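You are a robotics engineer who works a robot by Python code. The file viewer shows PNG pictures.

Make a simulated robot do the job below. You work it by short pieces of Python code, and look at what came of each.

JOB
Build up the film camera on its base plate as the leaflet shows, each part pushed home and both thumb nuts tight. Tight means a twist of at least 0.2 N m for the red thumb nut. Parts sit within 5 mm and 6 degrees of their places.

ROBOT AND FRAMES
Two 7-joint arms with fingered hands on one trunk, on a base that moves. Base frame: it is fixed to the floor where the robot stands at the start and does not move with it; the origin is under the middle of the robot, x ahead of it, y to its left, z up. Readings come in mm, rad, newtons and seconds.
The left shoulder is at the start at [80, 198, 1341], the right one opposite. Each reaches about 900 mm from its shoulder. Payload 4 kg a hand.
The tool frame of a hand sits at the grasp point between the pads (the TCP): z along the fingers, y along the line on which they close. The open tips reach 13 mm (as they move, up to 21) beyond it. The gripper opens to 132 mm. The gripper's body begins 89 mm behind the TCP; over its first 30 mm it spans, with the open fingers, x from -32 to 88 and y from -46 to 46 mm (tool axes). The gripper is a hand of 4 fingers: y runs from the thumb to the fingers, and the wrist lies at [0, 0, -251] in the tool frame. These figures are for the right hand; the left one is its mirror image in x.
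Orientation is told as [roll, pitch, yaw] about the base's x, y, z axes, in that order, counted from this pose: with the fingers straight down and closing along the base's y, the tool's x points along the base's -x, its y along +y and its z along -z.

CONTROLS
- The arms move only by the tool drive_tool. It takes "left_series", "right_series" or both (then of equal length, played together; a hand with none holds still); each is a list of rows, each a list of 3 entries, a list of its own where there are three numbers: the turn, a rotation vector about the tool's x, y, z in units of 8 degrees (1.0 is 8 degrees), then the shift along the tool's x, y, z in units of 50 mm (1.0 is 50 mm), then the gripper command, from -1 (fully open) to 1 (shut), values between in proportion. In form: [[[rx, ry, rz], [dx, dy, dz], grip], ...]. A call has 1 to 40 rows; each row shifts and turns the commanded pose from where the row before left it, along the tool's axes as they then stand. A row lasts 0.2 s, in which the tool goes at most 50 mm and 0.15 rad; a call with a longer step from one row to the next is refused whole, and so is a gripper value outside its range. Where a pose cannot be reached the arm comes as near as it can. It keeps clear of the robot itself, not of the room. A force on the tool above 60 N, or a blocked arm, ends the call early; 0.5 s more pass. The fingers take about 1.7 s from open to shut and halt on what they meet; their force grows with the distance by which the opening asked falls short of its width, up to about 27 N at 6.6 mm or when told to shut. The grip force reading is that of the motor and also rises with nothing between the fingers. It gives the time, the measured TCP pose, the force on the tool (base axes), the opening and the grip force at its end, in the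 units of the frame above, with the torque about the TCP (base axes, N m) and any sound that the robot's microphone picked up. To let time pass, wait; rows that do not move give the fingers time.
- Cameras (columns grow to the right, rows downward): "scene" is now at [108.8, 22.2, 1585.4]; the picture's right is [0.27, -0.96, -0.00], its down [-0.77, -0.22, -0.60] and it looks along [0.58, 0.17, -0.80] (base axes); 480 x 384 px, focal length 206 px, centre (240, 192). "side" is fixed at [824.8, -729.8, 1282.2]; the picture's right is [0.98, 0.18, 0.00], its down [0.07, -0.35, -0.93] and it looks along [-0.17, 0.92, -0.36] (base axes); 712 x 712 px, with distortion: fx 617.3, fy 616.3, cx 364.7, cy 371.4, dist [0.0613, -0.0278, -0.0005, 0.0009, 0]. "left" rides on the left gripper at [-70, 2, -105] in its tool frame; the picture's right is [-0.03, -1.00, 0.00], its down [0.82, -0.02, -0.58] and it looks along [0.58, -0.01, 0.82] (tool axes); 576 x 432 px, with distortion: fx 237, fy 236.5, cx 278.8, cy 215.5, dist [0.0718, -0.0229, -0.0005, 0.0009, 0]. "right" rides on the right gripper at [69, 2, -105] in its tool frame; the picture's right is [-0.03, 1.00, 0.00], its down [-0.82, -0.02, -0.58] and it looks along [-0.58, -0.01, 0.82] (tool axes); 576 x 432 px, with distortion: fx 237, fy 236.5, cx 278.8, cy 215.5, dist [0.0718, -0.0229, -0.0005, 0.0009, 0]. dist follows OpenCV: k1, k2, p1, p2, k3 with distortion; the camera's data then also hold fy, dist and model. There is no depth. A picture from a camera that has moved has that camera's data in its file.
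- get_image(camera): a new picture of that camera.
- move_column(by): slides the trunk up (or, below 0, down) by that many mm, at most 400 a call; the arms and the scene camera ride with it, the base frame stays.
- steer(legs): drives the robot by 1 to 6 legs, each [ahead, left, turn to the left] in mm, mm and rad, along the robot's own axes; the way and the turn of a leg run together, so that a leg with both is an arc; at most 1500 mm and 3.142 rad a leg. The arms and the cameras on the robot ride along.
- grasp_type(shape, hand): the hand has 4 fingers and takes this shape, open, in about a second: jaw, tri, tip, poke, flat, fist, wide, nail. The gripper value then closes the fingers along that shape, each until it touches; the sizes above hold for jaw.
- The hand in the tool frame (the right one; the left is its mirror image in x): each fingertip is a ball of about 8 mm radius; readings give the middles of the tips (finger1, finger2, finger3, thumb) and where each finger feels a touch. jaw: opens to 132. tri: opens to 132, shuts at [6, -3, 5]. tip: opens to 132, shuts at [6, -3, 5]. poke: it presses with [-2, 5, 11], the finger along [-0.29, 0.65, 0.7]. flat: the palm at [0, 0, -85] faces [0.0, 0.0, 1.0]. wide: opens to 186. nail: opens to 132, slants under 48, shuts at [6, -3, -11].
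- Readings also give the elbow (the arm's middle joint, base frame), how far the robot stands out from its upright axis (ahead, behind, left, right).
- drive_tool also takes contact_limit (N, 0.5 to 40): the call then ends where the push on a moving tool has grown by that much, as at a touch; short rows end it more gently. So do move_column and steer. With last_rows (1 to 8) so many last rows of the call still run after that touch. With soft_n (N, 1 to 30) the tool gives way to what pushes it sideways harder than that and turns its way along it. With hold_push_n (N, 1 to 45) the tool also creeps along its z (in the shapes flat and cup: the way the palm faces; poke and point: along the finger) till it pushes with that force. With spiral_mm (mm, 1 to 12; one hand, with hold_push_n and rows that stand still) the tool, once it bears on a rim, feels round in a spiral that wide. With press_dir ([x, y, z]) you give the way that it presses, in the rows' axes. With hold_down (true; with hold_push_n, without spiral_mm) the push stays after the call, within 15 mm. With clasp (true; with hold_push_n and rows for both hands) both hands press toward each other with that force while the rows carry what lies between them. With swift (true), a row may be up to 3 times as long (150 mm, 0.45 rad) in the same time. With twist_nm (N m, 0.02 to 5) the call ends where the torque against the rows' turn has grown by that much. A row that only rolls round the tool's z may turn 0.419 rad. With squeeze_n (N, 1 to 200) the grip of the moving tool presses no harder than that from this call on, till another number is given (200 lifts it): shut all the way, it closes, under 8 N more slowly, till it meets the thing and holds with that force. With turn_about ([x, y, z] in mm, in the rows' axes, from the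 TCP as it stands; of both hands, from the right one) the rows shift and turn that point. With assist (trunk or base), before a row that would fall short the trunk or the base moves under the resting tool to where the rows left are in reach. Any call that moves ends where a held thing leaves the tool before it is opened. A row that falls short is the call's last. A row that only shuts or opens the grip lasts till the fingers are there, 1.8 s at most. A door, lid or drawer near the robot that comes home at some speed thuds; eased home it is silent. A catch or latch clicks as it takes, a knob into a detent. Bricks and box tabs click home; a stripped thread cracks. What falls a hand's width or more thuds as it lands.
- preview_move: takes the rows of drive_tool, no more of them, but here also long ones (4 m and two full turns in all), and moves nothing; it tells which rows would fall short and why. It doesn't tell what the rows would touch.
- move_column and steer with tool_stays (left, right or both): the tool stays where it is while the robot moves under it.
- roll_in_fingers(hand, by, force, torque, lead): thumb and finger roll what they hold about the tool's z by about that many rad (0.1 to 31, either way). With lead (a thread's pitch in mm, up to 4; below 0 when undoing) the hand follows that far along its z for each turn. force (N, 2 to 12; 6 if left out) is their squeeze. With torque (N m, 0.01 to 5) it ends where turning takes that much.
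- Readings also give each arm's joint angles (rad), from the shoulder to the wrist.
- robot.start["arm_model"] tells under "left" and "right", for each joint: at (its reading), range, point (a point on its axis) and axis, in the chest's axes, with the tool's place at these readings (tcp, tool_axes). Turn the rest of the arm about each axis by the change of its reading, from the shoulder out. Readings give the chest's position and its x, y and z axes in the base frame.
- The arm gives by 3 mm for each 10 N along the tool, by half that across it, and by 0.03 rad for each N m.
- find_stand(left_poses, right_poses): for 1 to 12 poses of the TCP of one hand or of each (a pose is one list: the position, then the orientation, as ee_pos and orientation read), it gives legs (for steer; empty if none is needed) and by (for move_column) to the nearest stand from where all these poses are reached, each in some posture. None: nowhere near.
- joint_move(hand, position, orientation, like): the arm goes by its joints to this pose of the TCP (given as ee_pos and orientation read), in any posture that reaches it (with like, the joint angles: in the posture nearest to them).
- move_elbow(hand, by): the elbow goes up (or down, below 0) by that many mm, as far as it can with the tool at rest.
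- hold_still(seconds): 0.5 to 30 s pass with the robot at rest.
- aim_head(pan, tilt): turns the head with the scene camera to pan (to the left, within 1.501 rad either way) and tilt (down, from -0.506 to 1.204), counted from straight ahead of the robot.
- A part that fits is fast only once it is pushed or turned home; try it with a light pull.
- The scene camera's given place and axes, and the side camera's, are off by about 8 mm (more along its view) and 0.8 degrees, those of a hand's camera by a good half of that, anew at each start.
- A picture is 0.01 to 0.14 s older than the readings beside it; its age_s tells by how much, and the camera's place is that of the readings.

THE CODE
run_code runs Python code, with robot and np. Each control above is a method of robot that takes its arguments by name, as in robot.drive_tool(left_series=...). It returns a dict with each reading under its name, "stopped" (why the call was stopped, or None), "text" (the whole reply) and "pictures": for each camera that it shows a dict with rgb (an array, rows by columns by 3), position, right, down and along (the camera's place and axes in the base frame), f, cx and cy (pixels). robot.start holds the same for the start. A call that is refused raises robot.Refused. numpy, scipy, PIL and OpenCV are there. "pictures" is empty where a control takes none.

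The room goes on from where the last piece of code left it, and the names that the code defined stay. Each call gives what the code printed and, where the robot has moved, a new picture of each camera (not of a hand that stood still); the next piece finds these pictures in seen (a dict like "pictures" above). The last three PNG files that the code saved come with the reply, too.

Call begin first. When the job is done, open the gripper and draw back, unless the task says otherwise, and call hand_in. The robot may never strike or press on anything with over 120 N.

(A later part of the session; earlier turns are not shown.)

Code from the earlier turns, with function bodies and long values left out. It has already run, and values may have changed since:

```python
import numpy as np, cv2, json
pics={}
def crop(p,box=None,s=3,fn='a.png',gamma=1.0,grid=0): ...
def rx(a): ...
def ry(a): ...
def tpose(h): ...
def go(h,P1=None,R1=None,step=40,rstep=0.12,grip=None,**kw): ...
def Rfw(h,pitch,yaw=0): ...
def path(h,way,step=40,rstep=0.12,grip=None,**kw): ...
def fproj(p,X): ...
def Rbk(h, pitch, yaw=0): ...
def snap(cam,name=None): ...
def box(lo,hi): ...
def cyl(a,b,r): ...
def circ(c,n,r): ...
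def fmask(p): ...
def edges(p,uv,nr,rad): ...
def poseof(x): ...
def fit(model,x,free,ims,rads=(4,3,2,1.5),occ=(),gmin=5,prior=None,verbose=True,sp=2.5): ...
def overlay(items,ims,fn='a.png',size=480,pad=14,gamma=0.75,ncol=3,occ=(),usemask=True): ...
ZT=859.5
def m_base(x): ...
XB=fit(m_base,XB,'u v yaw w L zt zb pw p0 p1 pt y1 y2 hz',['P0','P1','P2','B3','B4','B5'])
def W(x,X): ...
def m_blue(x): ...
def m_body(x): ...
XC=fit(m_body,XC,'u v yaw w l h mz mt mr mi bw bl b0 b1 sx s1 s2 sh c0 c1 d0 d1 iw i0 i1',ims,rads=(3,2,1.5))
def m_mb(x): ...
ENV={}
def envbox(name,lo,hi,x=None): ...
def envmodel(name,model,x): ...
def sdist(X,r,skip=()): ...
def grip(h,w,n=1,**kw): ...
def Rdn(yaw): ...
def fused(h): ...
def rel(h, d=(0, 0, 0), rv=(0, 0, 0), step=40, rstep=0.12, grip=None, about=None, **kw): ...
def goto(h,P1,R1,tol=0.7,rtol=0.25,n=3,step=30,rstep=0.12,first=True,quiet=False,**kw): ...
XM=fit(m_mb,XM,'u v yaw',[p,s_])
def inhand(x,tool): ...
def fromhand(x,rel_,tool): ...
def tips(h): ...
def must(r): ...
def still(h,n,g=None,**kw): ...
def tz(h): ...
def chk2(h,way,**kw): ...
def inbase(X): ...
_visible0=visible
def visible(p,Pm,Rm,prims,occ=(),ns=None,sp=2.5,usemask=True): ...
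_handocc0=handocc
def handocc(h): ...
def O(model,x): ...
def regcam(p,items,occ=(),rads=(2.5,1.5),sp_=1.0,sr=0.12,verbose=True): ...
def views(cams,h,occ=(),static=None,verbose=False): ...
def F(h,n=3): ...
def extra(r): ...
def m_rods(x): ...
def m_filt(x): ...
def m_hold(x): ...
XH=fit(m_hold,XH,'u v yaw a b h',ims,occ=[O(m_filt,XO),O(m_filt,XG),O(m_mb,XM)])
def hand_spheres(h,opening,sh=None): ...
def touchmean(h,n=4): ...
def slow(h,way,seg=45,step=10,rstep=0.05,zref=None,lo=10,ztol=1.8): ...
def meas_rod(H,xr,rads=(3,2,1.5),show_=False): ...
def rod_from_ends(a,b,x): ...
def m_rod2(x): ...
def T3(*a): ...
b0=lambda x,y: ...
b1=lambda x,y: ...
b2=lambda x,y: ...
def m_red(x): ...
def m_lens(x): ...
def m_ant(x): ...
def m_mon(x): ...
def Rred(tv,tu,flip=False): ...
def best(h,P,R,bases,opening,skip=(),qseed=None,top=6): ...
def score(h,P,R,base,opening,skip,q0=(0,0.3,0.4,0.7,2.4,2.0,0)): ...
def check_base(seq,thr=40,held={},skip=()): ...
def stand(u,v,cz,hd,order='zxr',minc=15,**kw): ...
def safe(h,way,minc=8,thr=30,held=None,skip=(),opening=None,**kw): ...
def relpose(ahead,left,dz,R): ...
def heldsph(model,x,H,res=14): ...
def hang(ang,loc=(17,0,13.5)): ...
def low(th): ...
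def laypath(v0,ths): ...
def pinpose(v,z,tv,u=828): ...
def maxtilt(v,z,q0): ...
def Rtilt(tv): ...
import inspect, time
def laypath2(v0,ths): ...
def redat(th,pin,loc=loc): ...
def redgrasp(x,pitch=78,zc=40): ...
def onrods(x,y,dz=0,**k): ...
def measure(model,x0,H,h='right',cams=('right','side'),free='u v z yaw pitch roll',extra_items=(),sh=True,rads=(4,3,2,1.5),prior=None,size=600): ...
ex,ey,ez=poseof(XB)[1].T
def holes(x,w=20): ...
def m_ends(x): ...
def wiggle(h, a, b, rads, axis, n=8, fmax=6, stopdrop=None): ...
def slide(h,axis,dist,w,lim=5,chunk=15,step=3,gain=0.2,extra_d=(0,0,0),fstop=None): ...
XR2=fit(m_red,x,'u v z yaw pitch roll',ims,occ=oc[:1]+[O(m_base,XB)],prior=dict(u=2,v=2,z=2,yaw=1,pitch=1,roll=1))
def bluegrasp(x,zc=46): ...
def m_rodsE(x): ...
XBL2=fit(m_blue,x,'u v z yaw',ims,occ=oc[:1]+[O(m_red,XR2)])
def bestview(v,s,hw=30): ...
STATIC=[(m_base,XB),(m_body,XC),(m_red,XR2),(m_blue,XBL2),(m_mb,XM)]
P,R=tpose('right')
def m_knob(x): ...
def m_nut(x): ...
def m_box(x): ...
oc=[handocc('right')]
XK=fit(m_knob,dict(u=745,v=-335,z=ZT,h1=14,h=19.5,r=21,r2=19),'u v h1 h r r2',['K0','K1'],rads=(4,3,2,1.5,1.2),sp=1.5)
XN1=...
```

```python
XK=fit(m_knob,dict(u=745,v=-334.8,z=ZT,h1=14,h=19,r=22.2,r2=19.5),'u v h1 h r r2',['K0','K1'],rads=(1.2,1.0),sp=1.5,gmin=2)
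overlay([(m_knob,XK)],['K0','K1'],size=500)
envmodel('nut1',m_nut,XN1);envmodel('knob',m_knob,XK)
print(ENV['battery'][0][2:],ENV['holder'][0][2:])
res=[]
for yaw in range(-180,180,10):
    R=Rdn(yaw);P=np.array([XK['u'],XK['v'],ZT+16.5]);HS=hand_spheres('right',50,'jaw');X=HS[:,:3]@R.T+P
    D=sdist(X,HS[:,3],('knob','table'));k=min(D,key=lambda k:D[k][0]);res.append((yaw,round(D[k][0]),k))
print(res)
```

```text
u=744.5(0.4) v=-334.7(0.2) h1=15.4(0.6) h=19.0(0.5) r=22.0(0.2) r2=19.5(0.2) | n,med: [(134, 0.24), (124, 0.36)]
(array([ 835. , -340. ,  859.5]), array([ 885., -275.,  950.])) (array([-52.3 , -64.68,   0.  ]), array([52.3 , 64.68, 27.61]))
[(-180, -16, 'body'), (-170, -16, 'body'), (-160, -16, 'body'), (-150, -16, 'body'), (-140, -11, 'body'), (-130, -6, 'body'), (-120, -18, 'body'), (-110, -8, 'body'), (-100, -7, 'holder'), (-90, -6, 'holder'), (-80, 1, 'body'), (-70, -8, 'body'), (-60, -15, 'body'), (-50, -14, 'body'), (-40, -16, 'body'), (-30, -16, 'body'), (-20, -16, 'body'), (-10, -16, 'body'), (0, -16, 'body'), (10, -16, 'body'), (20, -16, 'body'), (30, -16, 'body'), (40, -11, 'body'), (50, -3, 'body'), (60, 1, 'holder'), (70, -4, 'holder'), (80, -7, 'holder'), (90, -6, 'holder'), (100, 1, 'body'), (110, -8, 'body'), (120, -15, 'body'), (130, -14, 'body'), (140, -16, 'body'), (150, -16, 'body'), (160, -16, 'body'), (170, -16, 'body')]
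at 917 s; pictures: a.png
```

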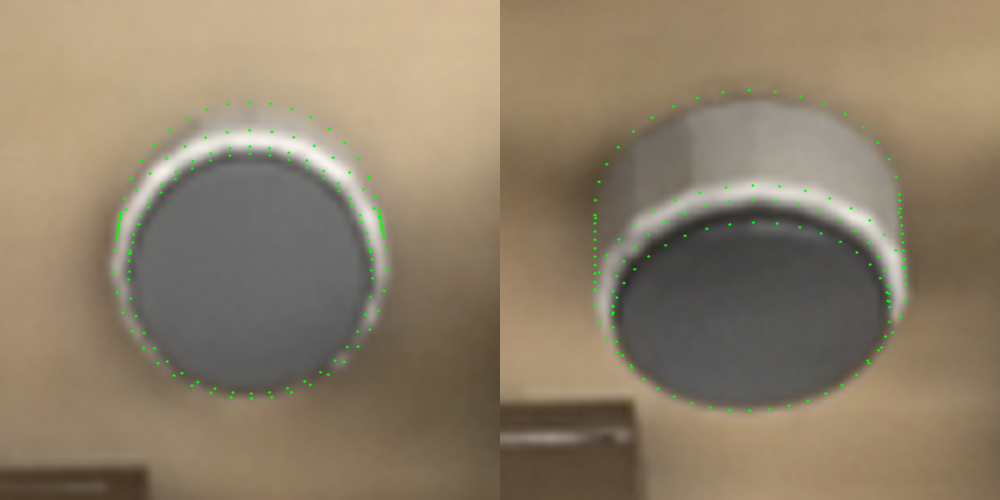

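```python
def envbody(x):
    ENV['body']=[];pr_=m_body(x)
    for q in pr_:
        if q[0]=='box': envbox('body',q[1],q[2],x)
    for s in('s1','s2'): envbox('body',[x['sx']-3,x[s]-3,x['h']],[x['sx']+3,x[s]+3,x['h']+20],x)
    for a in np.radians([12,30,45,60,78]):
        c,s=33.5*np.cos(a),33.5*np.sin(a);envbox('body',[-c,-71.5,x['mz']-s],[c,-60,x['mz']+s],x)
envbody(XC)
res=[]
HS=hand_spheres('right',42,'jaw')
for yaw in list(range(40,125,5))+list(range(-140,-55,5)):
  for a in(-8,-4,0,4,8):
    for b in(-6,0,6):
        R=Rdn(yaw)@ry(a)@rx(b);P=np.array([XK['u'],XK['v'],ZT+11+18*abs(np.sin(np.radians(a)))+24*abs(np.sin(np.radians(b)))])-R@[0,0,5];X=HS[:,:3]@R.T+P
        D=sdist(X,HS[:,3],('knob','table'));k=min(D,key=lambda k:D[k][0]);res.append((round(D[k][0],1),yaw,a,b,k,int(D[k][1])))
res.sort(reverse=True);print(res[:12]);print([r for r in res if r[2]==0 and r[3]==0][:8]);print([r for r in res if abs(r[2])<=4 and r[3]==0][:8])
```

```text
[(np.float64(7.4), 60, 0, 6, 'body', 27), (np.float64(6.1), 55, -4, 6, 'body', 28), (np.float64(5.8), -115, 8, -6, 'holder', 32), (np.float64(5.1), 65, 4, 6, 'holder', 41), (np.float64(4.9), 65, 0, 6, 'holder', 41), (np.float64(3.9), 50, -8, 6, 'holder', 23), (np.float64(3.7), 60, -4, 6, 'mb', 13), (np.float64(3.5), -120, 8, -6, 'body', 12), (np.float64(3.2), 60, 4, 6, 'body', 27), (np.float64(3.1), 55, 0, 6, 'body', 28), (np.float64(3.0), 105, -8, 0, 'body', 19), (np.float64(3.0), -75, 8, 0, 'body', 46)]
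[(np.float64(2.6), 60, 0, 0, 'holder', 40), (np.float64(0.5), 100, 0, 0, 'body', 19), (np.float64(0.5), -80, 0, 0, 'body', 46), (np.float64(0.3), 55, 0, 0, 'body', 27), (np.float64(-0.4), 65, 0, 0, 'holder', 40), (np.float64(-2.3), 95, 0, 0, 'holder', 41), (np.float64(-2.3), -85, 0, 0, 'holder', 32), (np.float64(-2.9), 70, 0, 0, 'holder', 40)]
[(np.float64(2.6), 60, 0, 0, 'holder', 40), (np.float64(0.9), 55, -4, 0, 'mb', 13), (np.float64(0.5), 100, 0, 0, 'body', 19), (np.float64(0.5), -80, 0, 0, 'body', 46), (np.float64(0.3), 100, -4, 0, 'holder', 41), (np.float64(0.3), 65, 4, 0, 'holder', 40), (np.float64(0.3), 55, 0, 0, 'body', 27), (np.float64(0.3), -80, 4, 0, 'holder', 32)]
at 917 s; pictures: none, as the robot has not moved
```

```python
res=[]
HS=hand_spheres('right',39,'jaw')
for yaw in np.arange(52,68,1.):
  for oy in(-2,-1,0,1,2):
    for b in(0,1.5):
        R=Rdn(yaw)@rx(b);P=np.array([XK['u'],XK['v'],ZT+11.3])-R@[0,oy,5];X=HS[:,:3]@R.T+P
        D=sdist(X,HS[:,3],('knob','table'));k=min(D,key=lambda k:D[k][0]);res.append((round(D[k][0],1),yaw,oy,b,k,int(D[k][1])))
res.sort(reverse=True);print(res[:4]);_,yaw,oy,b,_,_=res[0]
Rg=Rdn(yaw)@rx(b);Pg=np.array([XK['u'],XK['v'],ZT+11.3])-Rg@[0,oy,5]
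P,R=tpose('right');grip('right',39,n=2,quiet=True)
way=[(P+[-20,0,70],R),(np.array([735,-335,1040.]),Rg),(Pg+[0,0,130],Rg),(Pg+[0,0,30],Rg),(Pg,Rg)]
for i in range(3,6): chk2('right',way[:i],thr=15,opening=39)
```

```text
[(np.float64(5.9), np.float64(60.0), -2, 1.5, 'holder', 40), (np.float64(5.4), np.float64(61.0), -2, 1.5, 'holder', 40), (np.float64(5.3), np.float64(59.0), -2, 1.5, 'body', 26), (np.float64(5.2), np.float64(60.0), -2, 0, 'mb', 13)]
check right IKfail [] near {} q_end [-0.16  0.81  0.29  0.63  2.4   2.11 -0.04]
check right IKfail [] near {'body': (4, 3, 'finger'), 'mb': (11, 3, 'cam')} q_end [-0.16  1.03 -0.08  0.42  2.64  1.62  0.21]
check right IKfail [4] near {'body': (4, 3, 'finger'), 'mb': (7, 4, 'cam'), 'holder': (6, 4, 'finger'), 'knob': (-2, 4, 'finger'), 'table': (2, 4, 'finger')} q_end [-0.16  1.29 -0.31  0.15  2.77  1.29  0.34]
at 919 s; pictures: scene, right, side
```

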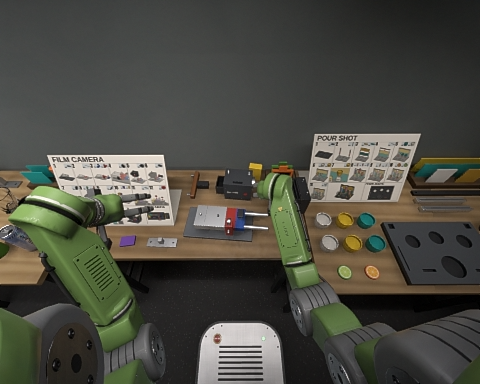

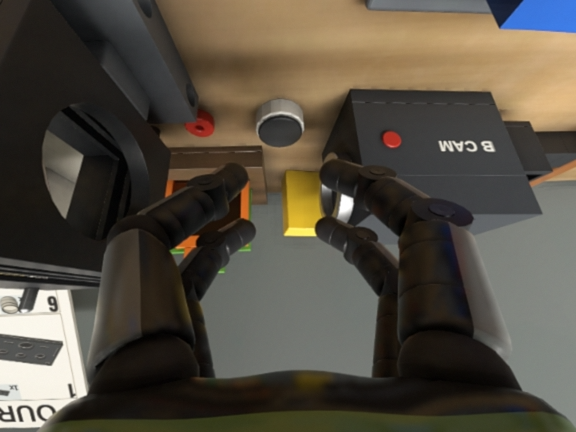

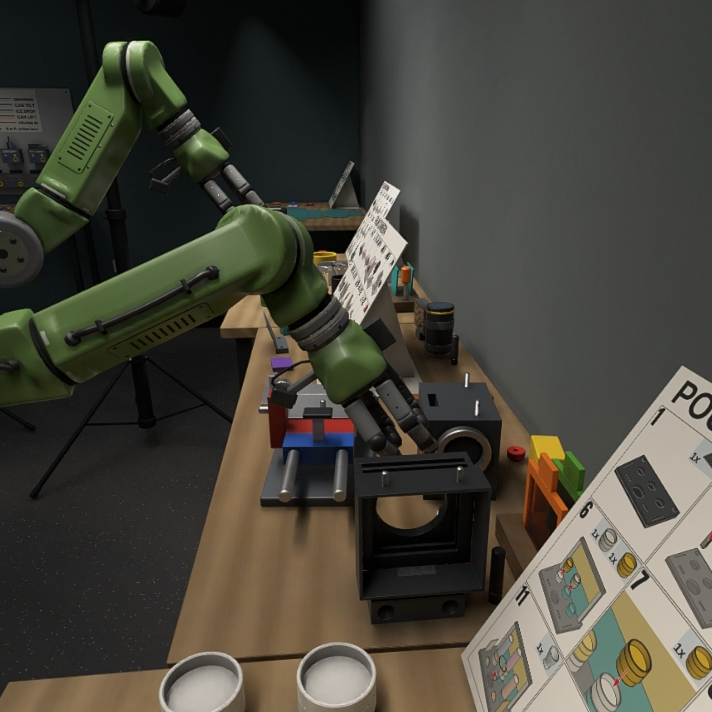

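```python
P,R=tpose('right')
safe('right',[(P+[-20,0,70],R),(np.array([670,-335,1050.]),Rg)],step=30,quiet=True)
stand(140,-230,1390,0,'xz')
safe('right',[(Pg+[0,0,130],Rg)],step=30,quiet=True)
chk2('right',[(Pg,Rg)],thr=15)
goto('right',Pg+[0,0,35],Rg,step=10,contact_limit=4,n=1)
ims,oc=views(['right'],'right');x=fit(m_knob,XK,'u v',ims,rads=(1.5,1.0),sp=1.5,gmin=2,occ=oc);overlay([(m_knob,x),(m_hold,XH),(m_nut,XN1)],ims,size=800,occ=oc)
print(ims[0]['position']-snap('right')['position']);tips('right')
```

```text
check right IKfail [] near {'mb': (27, 0, 'finger')} q_end [-0.18  0.36  0.79  0.82  2.09  2.56 -0.33]
base check {}
stand (array([ 136.28, -229.41,    0.  ]), np.float64(0.05729577951308237)) 1391.9
check right IKfail [] near {} q_end [-0.18  0.39  0.67  0.87  2.18  2.45 -0.25]
check right IKfail [] near {'body': (4, 0, 'finger'), 'mb': (7, 0, 'cam'), 'knob': (-3, 0, 'finger'), 'table': (2, 0, 'finger'), 'holder': (7, 0, 'finger')} q_end [-0.18  0.47  0.31  0.84  2.48  1.96  0.06]
right at [ 742.66 -332.75  910.91] err [-0.04 -0.93 -0.16] [-0.31 -0.04 -0.05] F [ 0.3   0.33 -0.4 ] q [-0.18  0.42  0.41  0.89  2.41  2.11 -0.02] chestz 1390.3
u=745.3(0.1) v=-334.2(0.1) | n,med: [(105, 0.38)]
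[-0.49  0.14 -1.62]
tips [[18.5, 27.0, 5.7], [-17.9, 27.0, 4.1], [-18.0, -26.5, 4.8], [19.9, -26.3, 6.7]] touch None
at 931 s; pictures: scene, right, left, side, a.png
```

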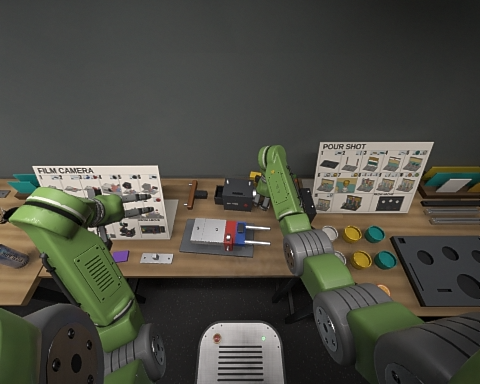

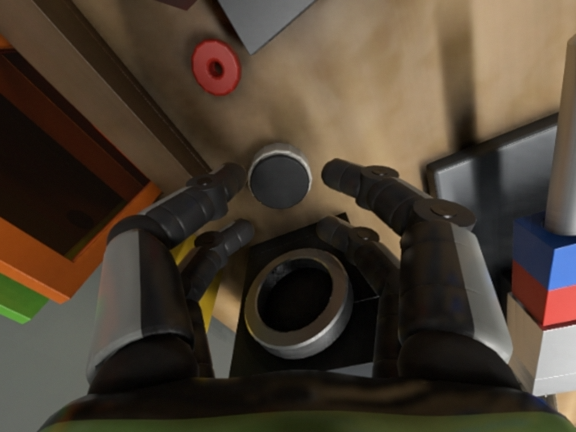

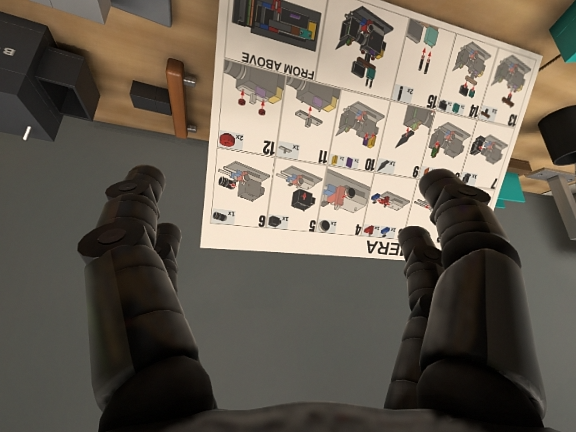

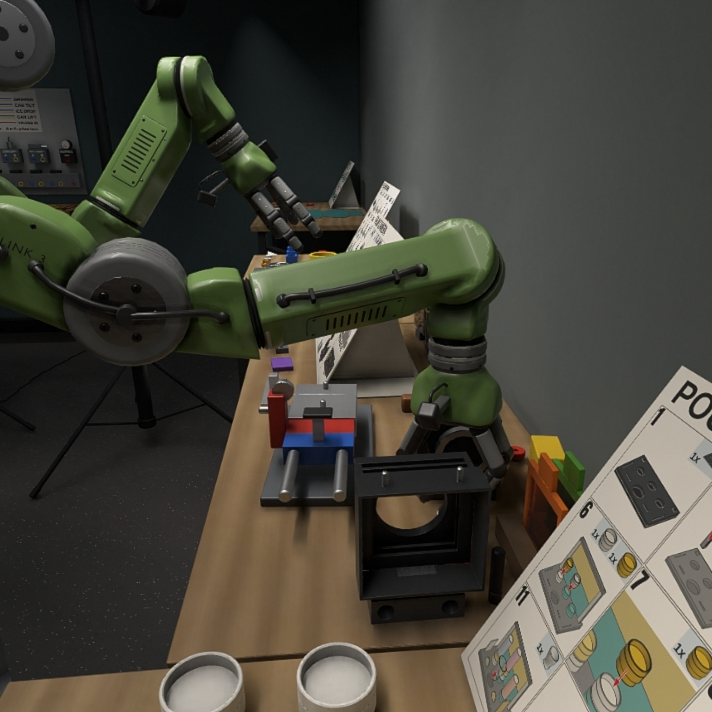

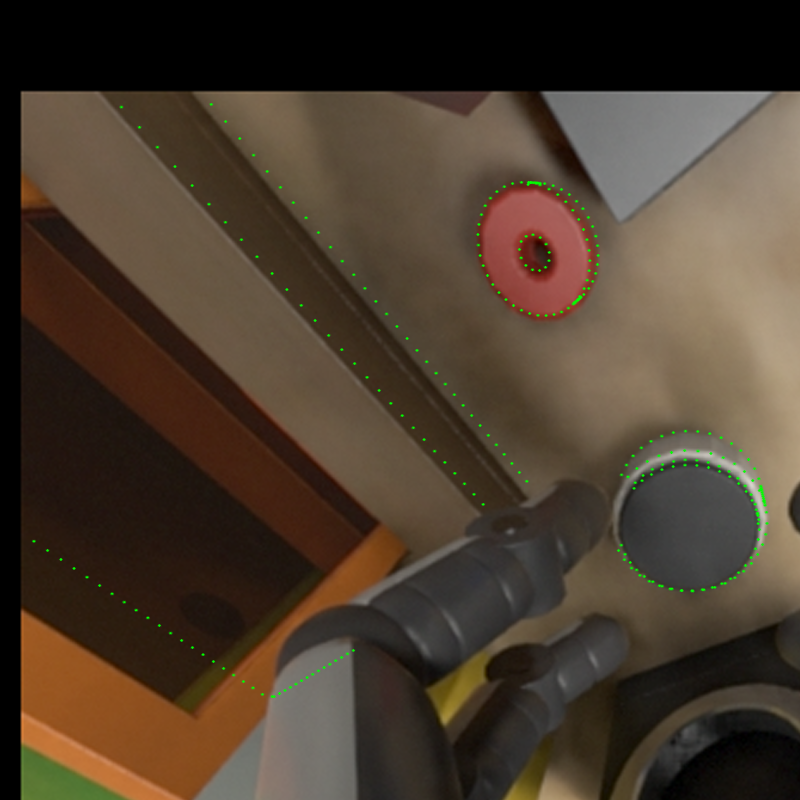

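```python
XK=x;Rg=Rdn(60)@rx(0.7)
Pg=np.array([XK['u']+0.4,XK['v']-0.1,ZT+11.3+1.0])-Rg@[0.3,0,5]
goto('right',Pg+[0,0,20],Rg,step=5,contact_limit=3,n=1)
r=go('right',Pg,Rg,step=2,contact_limit=3);print(F('right'),fused('right')[0]-Pg);tips('right')
if not r['stopped']:
    grip('right',None,n=1,squeeze_n=12);print(touchmean('right'));tips('right');print(F('right'))
```

```text
right at [ 744.8  -333.39  897.39] err [ 0.98 -0.59 -0.59] [ 0.04  0.15 -0.03] F [-0.56 -0.15 -0.1 ] q [-0.18  0.46  0.37  0.85  2.44  2.05  0.01] chestz 1390.3
right T-pos [ 746.17 -333.69  876.3 ] ori [-0.69  0.11 59.99] F [-0.26  0.91  0.1 ] M [-0.01  0.01 -0.02] open 37.4 gf 0.1 q [-0.18  0.49  0.3   0.82  2.49  1.96  0.06] 
[-0.    0.03 -0.29] [ 0.99  0.72 -0.87]
tips [[18.5, 27.0, 5.7], [-17.9, 27.0, 4.1], [-18.0, -26.5, 4.8], [19.9, -26.3, 6.7]] touch None
right T-pos [ 746.22 -333.91  876.1 ] ori [-0.8   0.06 59.93] F [-0.16  0.15 -0.2 ] M [-0.   -0.01 -0.04] open 23.5 gf 11.9 q [-0.18  0.49  0.3   0.82  2.49  1.96  0.06] 
[[ 15.7   16.18   4.9 ]
 [-13.97  15.15   8.12]
 [-15.9  -12.95   3.98]
 [ 15.15 -14.12   4.03]]
tips [[17.7, 20.1, 6.0], [-18.1, 17.0, 4.1], [-18.0, -16.6, 3.4], [20.3, -17.7, 4.3]] touch [[15.4, 15.6, 5.3], [-14.0, 15.8, 8.1], [-16.4, -12.7, 3.8], [14.8, -13.7, 4.4]]
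[ 0.22  0.1  -0.04]
at 941 s; pictures: scene, right, side
```

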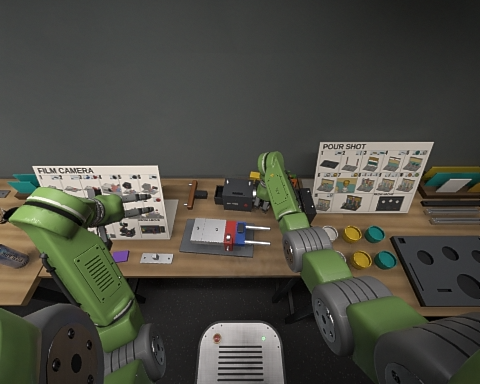

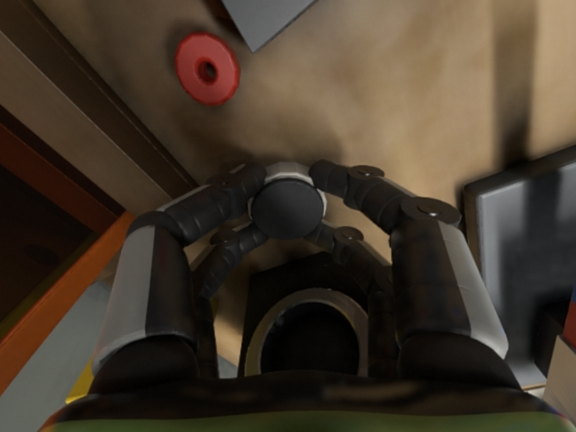

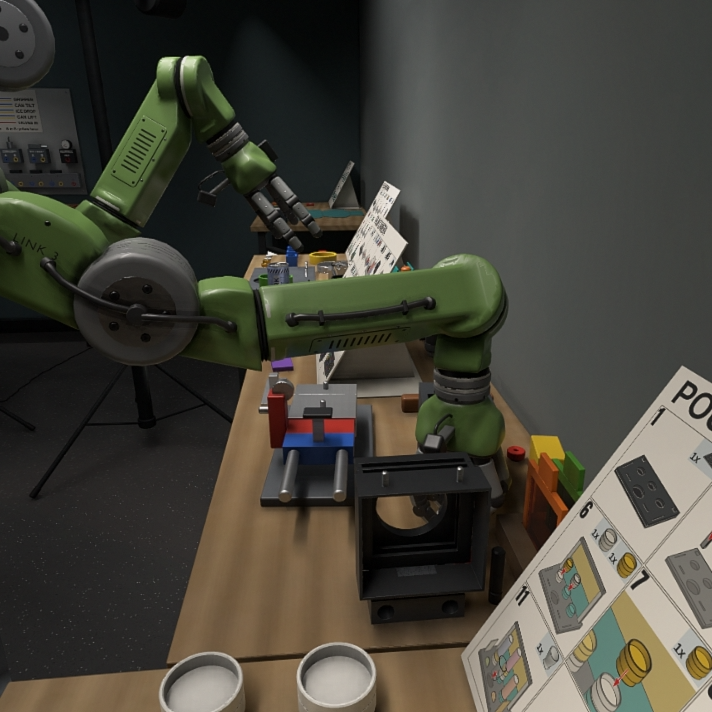

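```python
HK=inhand(XK,fused('right'));print(HK[0])
must(rel('right',[0,0,7],step=3,quiet=True));print(touchmean('right'));tips('right');print(F('right'))
p=snap('right','K2');xg=fromhand(XK,HK,p['tool'])
x=fit(m_knob,xg,'u v z pitch roll',[p],rads=(2,1.5,1.0),sp=1.5,gmin=2,occ=[handocc('right')],prior=dict(u=2,v=2,z=2,pitch=3,roll=3));print(inhand(x,p['tool']))
overlay([(m_knob,x)],[p],size=700,pad=25)
```

```text
[ 1.91  0.91 16.16]
[[ 15.78  15.62   4.7 ]
 [-14.03  14.98   8.15]
 [-16.35 -12.7    3.98]
 [ 15.05 -14.53   4.9 ]]
tips [[18.2, 19.1, 3.5], [-18.1, 17.0, 4.1], [-18.0, -16.6, 3.4], [18.8, -16.1, 4.6]] touch [[15.4, 14.9, 3.7], [-13.9, 15.2, 7.7], [-16.5, -13.3, 4.1], [15.1, -14.9, 4.3]]
[-0.19  0.12 -0.44]
u=746.5(1.4) v=-332.6(1.1) z=866.8(1.4) pitch=-2.4(3.7) roll=2.8(2.6) | n,med: [(19, 0.33)]
(array([-0.76,  0.95, 16.67]), array([[-0.5 , -0.86,  0.06],
       [-0.87,  0.5 , -0.  ],
       [-0.03, -0.06, -1.  ]]))
at 947 s; pictures: scene, right, side, a.png
```

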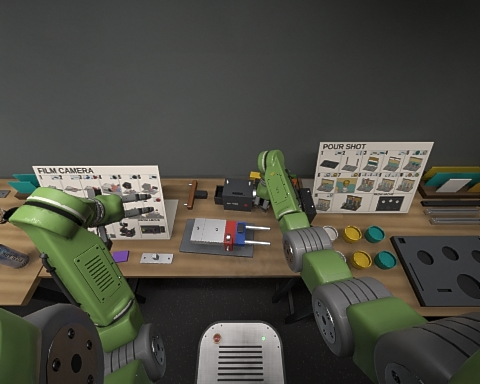

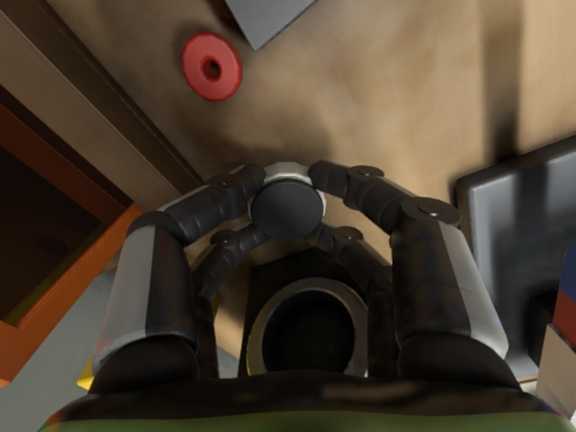

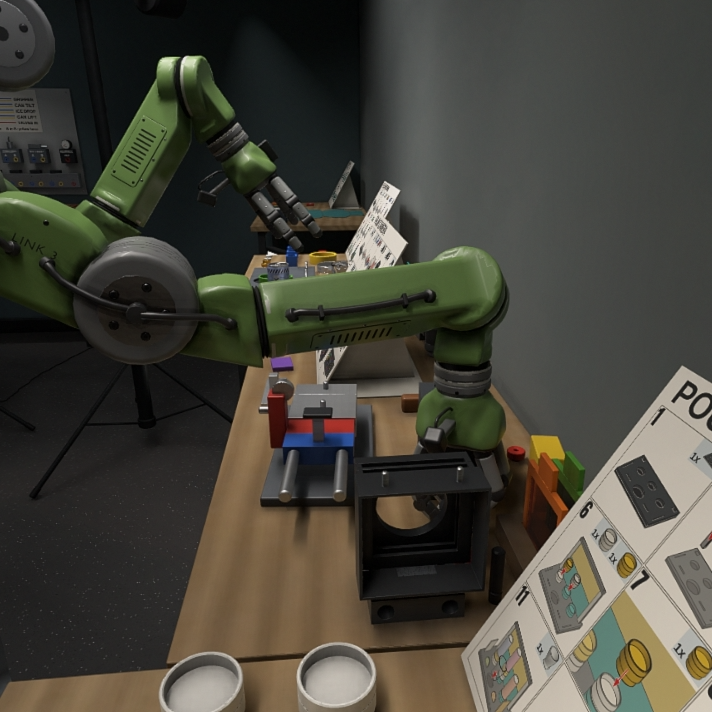

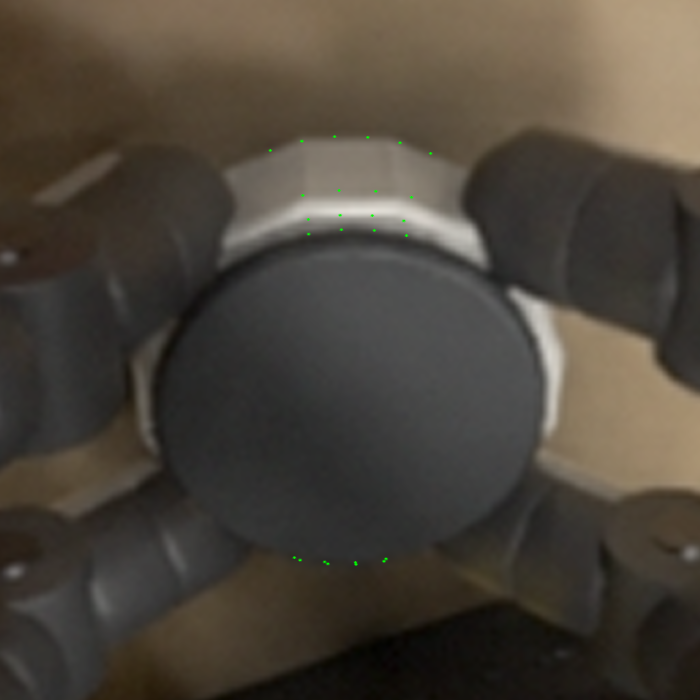

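```python
P,R=tpose('right');hs=heldsph(m_knob,XK,HK);ENV.pop('knob',None)
way=[(P+[0,0,20],R),(P+[-4,-2,60],R),(P+[-40,-2,110],R),(P+[-120,10,150],R)]
chk2('right',way,held=hs,thr=15)
for w_ in way:
    must(path('right',[w_],step=8,quiet=True,contact_limit=4));print(tz('right'))
snap('right','K3');crop(pics['K3'],(220,140,360,280),s=5)
```

```text
check right IKfail [] near {'body': (1, 0, 'finger'), 'mb': (10, 0, 'cam')} q_end [-0.25 -0.19  1.25  1.01  1.86  2.83 -0.5 ]
n=4 open 22.2 gf 12.1 touch z [4.7, 7.5, 4.0, 4.2]
n=4 open 22.2 gf 12.2 touch z [3.7, 6.5, 3.7, 6.0]
n=4 open 22.2 gf 12.0 touch z [4.3, 6.9, 4.0, 5.0]
n=4 open 21.9 gf 12.4 touch z [4.4, 6.7, 3.2, 4.9]
at 957 s; pictures: scene, right, side, a.png
```

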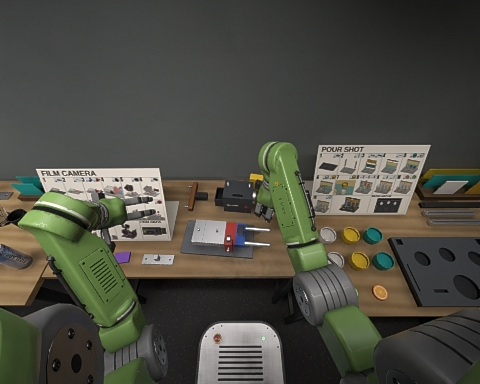

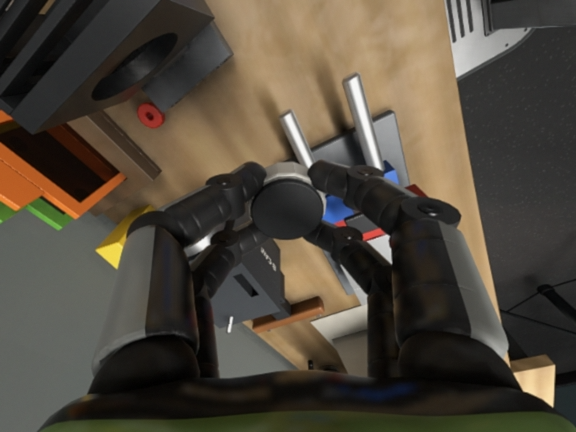

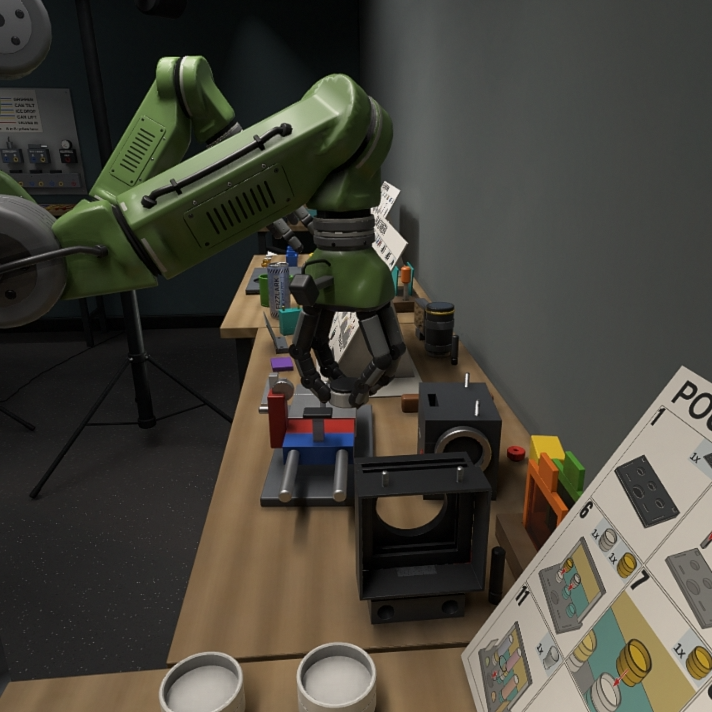

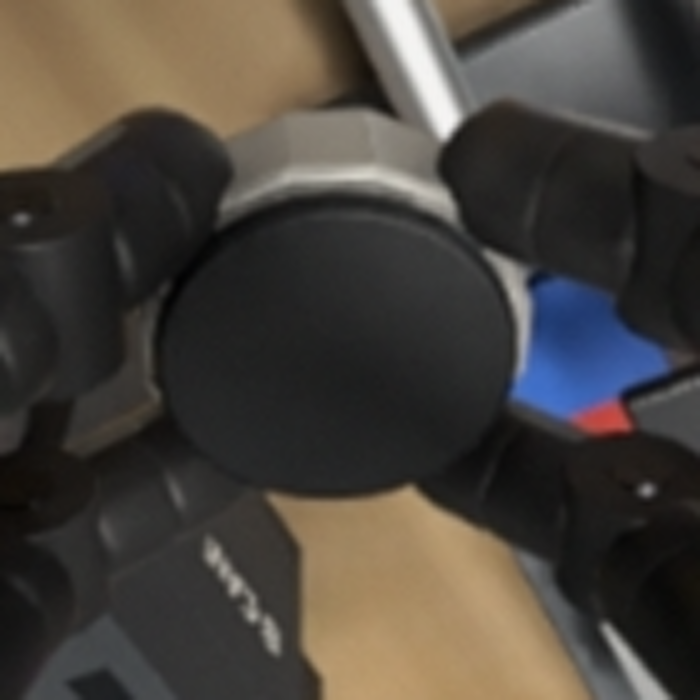

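```python
stand(0,-250,1406,0,'zx',held={'right':hs});print(tz('right'))
pinb=W(XR2,[-65.4,0,48.4]);print(pinb,inbase(pinb))
Rk=Rbk('right',90,XB['yaw'])
P,R=tpose('right')
way=[(np.array([520,-290,1030.]),Rbk('right',15,-60)),(np.array([490,-240,1010.]),Rbk('right',60,-10)),(pinb-ex*(16.5+35),Rk)]
f,w,qs=chk2('right',way+[(pinb-ex*16.5,Rk)],held=hs,thr=25);print(np.array(qs))
for w_ in way:
    safe('right',[w_],held=hs,step=14,rstep=0.08,quiet=True);print(tz('right'))
goto('right',*way[-1],first=False,n=1)
```

```text
base check {}
stand (array([   0.31, -250.71,    0.  ]), np.float64(0.05729577951308237)) 1404.5
n=4 open 21.9 gf 12.1 touch z [3.7, 7.9, 3.5, 5.2]
[ 528.75 -186.63  947.43] [-65.37 -19.93  87.93]
check right IKfail [] near {'red': (0, 3, 'held'), 'base': (22, 3, 'held')} q_end [-1.   -0.18  0.57  0.78  1.    1.32  0.07]
[[-0.49 -0.07  1.3   0.65  1.98  2.36 -1.  ]
 [-0.9  -0.66  1.13  1.2   1.78  1.43 -0.77]
 [-1.1  -0.24  0.6   0.82  1.01  1.43  0.01]
 [-1.   -0.18  0.57  0.78  1.    1.32  0.07]]
check right IKfail [] near {} q_end [-0.49 -0.07  1.3   0.65  1.98  2.36 -1.  ]
n=4 open 21.9 gf 11.8 touch z [4.0, 6.9, 3.9, 5.3]
check right IKfail [] near {} q_end [-0.91 -0.67  1.14  1.19  1.78  1.42 -0.75]
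n=4 open 22.3 gf 12.0 touch z [3.5, 5.9, 3.9, 5.2]
check right IKfail [] near {'red': (20, 0, 'held')} q_end [-1.1  -0.23  0.58  0.81  1.    1.44  0.02]
n=4 open 22.3 gf 12.3 touch z [3.9, 6.1, 3.9, 4.9]
right at [ 478.17 -182.67  947.08] err [-0.75  0.15  0.35] [ 0.24 -0.15 -0.21] F [-0.65 -0.44 -0.1 ] q [-1.1  -0.26  0.6   0.85  1.01  1.43 -0.01] chestz 1403.7
at 970 s; pictures: scene, right, left, side
```

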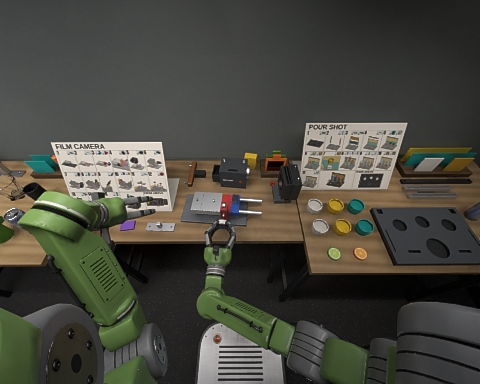

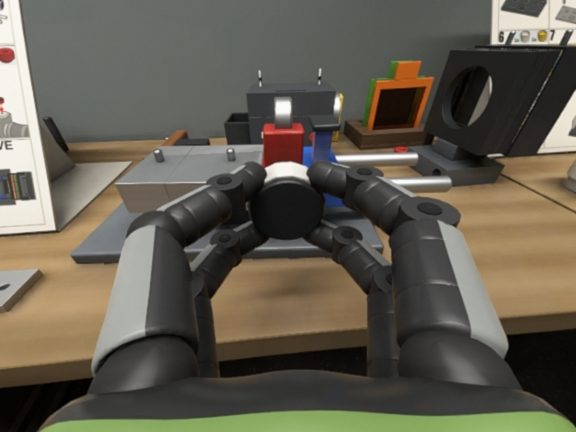

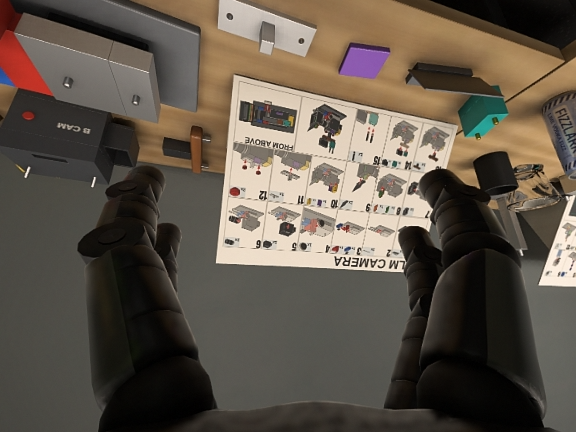

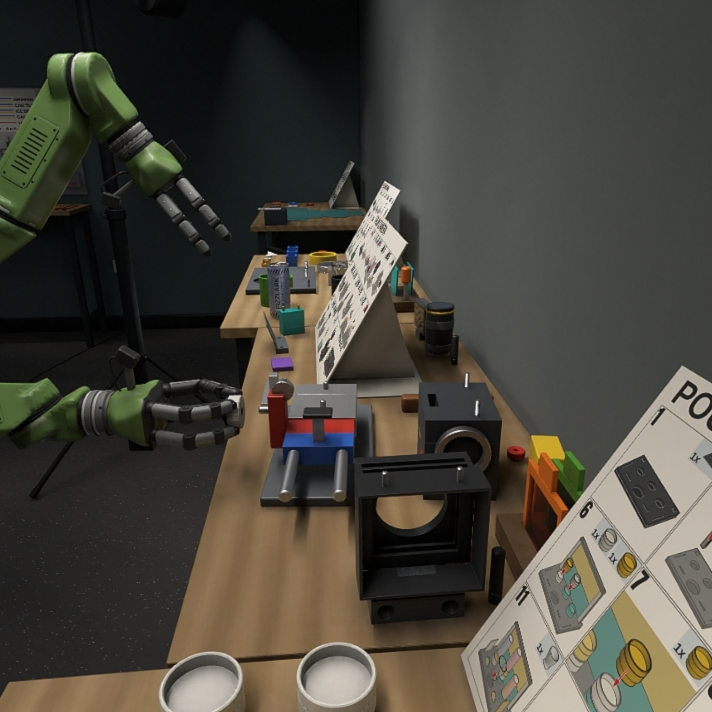

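```python
def m_pin(x): return [cyl([-65.4,x['py'],x['pz']],[-65.4-x['pl'],x['py'],x['pz']],x['pr'])]
must(rel('right',[0,0,-42],step=12,quiet=True));still('right',2,quiet=True)
xk=fromhand(XK,HK,fused('right'))
imsP,oc=views(['right','side'],'right',occ=[O(m_knob,xk)],verbose=True)
XP=fit(m_pin,dict(XR2,py=0),'py pz pl pr',imsP,rads=(2,1.5,1),sp=0.8,occ=oc);print(inbase(W(XP,[-65.4-XP['pl'],XP['py'],XP['pz']])))
overlay([(m_pin,XP)],imsP,size=500,pad=12)
uv=fproj(imsP[1],poseof(xk)[0][None])[0];crop(imsP[1],(uv[0]-35,uv[1]-35,uv[0]+35,uv[1]+35),s=10,fn='b.png')
```

```text
reg right [-0.59 -0.26 -2.51 -0.04 -0.39  0.1 ] 1660
reg side [-0.42  0.89  0.3  -0.07  0.05 -0.1 ] 2175
py=-0.5(0.2) pz=49.0(0.2) pl=13.6(0.8) pr=4.0(0.1) | n,med: [(60, 0.35), (56, 0.75)]
[-78.96 -20.32  88.41]
at 972 s; pictures: scene, right, side, a.png, b.png
```

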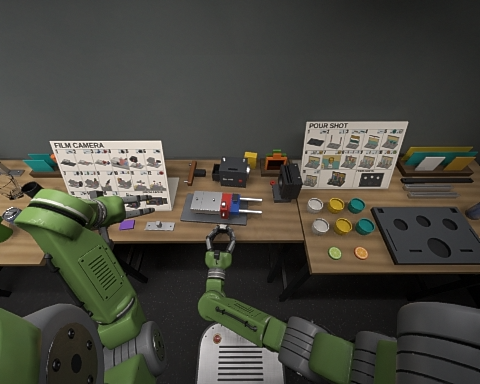

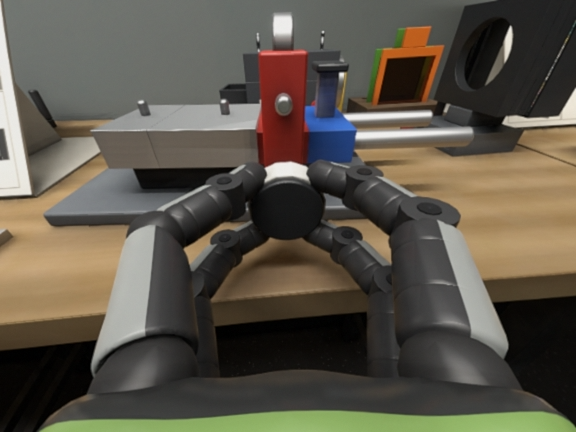

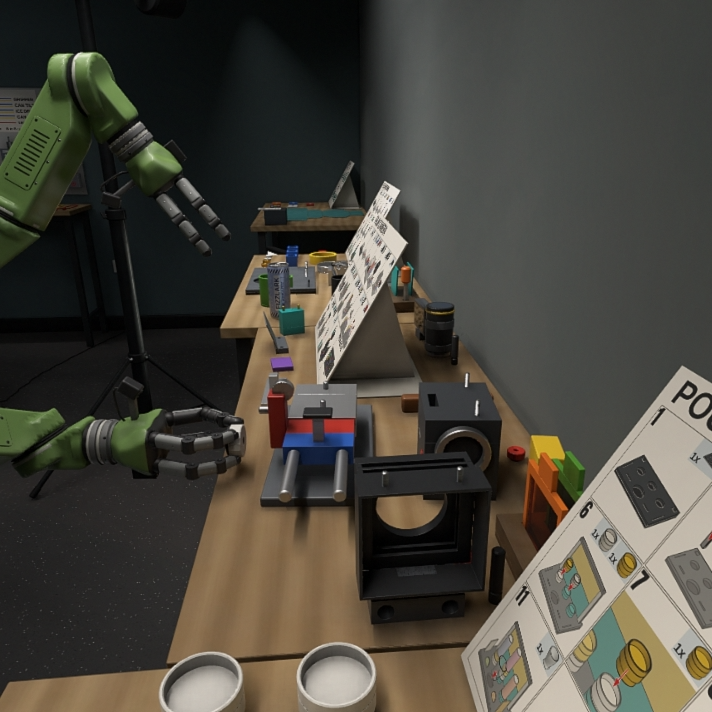

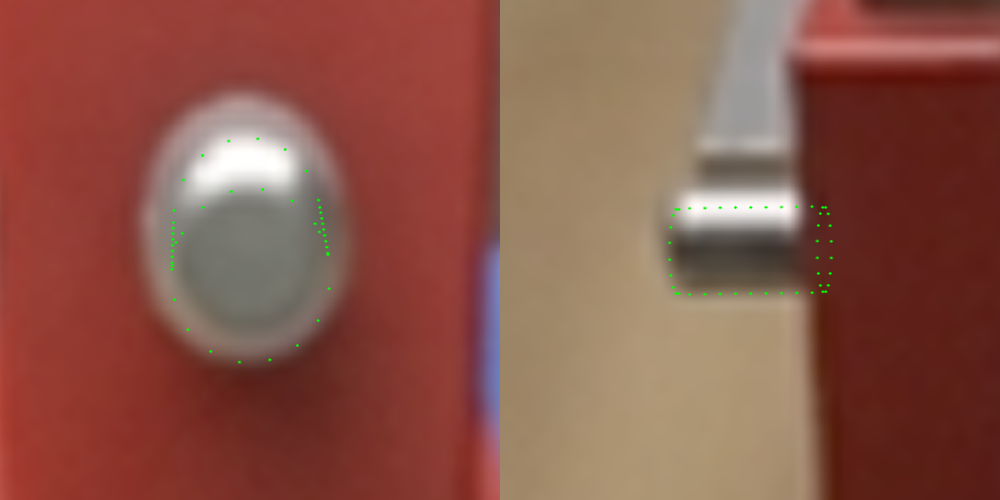

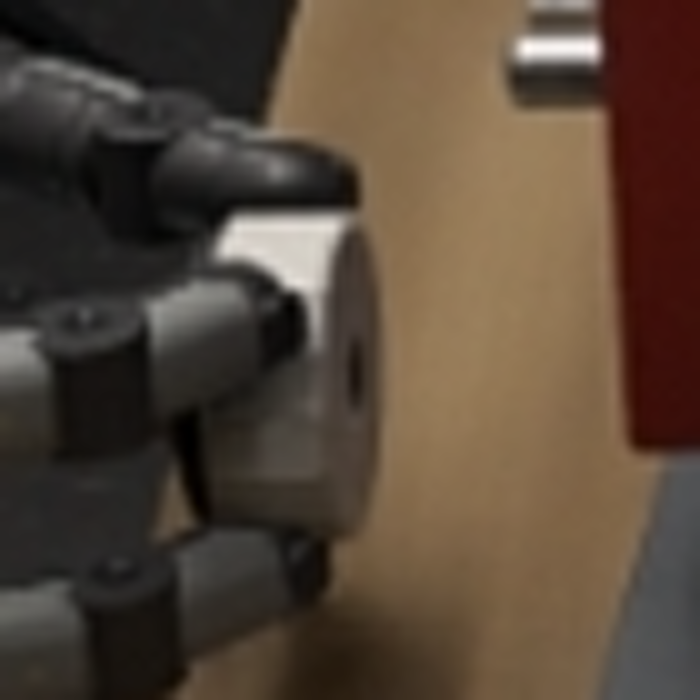

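```python
def m_pin(x): return [('sil',np.array([-65.4,x['py'],x['pz']]),np.array([-65.4-x['pl']+1,x['py'],x['pz']]),x['pr']),circ([-65.4-x['pl'],x['py'],x['pz']],[1,0,0],x['r2']),circ([-65.4,x['py'],x['pz']],[1,0,0],x['pr'])]
XP=fit(m_pin,dict(XR2,py=-0.5,pz=49.7,pl=13.5,pr=5,r2=3.4),'py pz pr r2',imsP,rads=(1,0.8),sp=0.8,occ=oc,gmin=2);print(inbase(W(XP,[-65.4-XP['pl'],XP['py'],XP['pz']])))
overlay([(m_pin,XP)],imsP,size=500,pad=12)
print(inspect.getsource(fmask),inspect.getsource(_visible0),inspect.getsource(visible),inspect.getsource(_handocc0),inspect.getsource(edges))
```

```text
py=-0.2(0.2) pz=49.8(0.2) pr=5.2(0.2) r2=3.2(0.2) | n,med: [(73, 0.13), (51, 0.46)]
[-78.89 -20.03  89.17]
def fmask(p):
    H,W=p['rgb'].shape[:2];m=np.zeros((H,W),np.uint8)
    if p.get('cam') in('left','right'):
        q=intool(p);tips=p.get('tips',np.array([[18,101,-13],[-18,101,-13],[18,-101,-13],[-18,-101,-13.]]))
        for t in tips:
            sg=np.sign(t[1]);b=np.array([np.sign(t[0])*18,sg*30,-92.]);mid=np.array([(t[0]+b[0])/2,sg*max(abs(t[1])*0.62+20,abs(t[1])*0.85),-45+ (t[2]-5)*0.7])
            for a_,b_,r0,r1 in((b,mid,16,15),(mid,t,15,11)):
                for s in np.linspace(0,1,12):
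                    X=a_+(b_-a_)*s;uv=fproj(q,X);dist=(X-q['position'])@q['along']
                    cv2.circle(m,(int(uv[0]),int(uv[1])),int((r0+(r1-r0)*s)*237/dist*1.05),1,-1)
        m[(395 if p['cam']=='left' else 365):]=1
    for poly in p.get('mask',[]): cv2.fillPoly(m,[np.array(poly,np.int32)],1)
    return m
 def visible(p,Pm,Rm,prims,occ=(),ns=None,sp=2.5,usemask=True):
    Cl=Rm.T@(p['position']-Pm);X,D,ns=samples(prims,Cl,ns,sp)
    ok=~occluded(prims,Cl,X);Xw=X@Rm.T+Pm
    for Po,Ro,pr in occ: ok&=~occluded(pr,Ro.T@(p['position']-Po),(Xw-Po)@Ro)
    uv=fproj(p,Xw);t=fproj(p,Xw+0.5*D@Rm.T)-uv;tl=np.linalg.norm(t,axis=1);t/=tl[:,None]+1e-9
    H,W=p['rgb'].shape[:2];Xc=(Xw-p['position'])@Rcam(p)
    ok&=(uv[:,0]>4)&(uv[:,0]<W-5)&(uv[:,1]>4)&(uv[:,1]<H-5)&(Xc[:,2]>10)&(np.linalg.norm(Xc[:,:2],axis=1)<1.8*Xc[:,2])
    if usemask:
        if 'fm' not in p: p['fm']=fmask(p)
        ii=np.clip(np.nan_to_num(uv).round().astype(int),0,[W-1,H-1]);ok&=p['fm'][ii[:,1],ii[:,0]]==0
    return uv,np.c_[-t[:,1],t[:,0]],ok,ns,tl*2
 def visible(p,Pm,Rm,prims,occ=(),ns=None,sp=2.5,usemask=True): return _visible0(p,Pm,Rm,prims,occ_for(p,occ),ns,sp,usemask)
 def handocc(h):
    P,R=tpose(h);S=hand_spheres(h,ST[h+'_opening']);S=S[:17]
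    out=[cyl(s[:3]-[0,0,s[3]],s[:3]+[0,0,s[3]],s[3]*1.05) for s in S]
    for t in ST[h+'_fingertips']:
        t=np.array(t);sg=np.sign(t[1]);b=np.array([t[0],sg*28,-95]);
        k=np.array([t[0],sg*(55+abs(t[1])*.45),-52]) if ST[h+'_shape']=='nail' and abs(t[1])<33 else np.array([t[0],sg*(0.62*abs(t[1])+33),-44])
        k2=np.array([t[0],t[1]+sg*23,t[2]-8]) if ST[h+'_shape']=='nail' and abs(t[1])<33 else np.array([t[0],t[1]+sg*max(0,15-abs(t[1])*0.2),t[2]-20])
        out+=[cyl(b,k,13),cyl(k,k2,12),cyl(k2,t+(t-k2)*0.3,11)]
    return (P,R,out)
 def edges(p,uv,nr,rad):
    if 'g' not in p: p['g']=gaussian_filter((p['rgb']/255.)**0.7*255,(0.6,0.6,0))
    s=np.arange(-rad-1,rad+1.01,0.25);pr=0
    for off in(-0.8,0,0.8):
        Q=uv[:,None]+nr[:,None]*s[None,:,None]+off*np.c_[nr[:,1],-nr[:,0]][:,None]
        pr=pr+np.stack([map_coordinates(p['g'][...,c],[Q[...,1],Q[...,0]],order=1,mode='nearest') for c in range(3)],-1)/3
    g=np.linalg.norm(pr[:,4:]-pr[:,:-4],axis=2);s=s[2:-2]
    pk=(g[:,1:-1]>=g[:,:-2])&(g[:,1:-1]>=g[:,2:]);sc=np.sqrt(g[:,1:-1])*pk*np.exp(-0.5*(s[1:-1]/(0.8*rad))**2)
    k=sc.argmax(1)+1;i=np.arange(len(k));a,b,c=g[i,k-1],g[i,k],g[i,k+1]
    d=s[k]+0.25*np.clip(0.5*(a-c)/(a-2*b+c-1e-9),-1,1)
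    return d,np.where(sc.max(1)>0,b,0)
at 972 s; pictures: a.png
```

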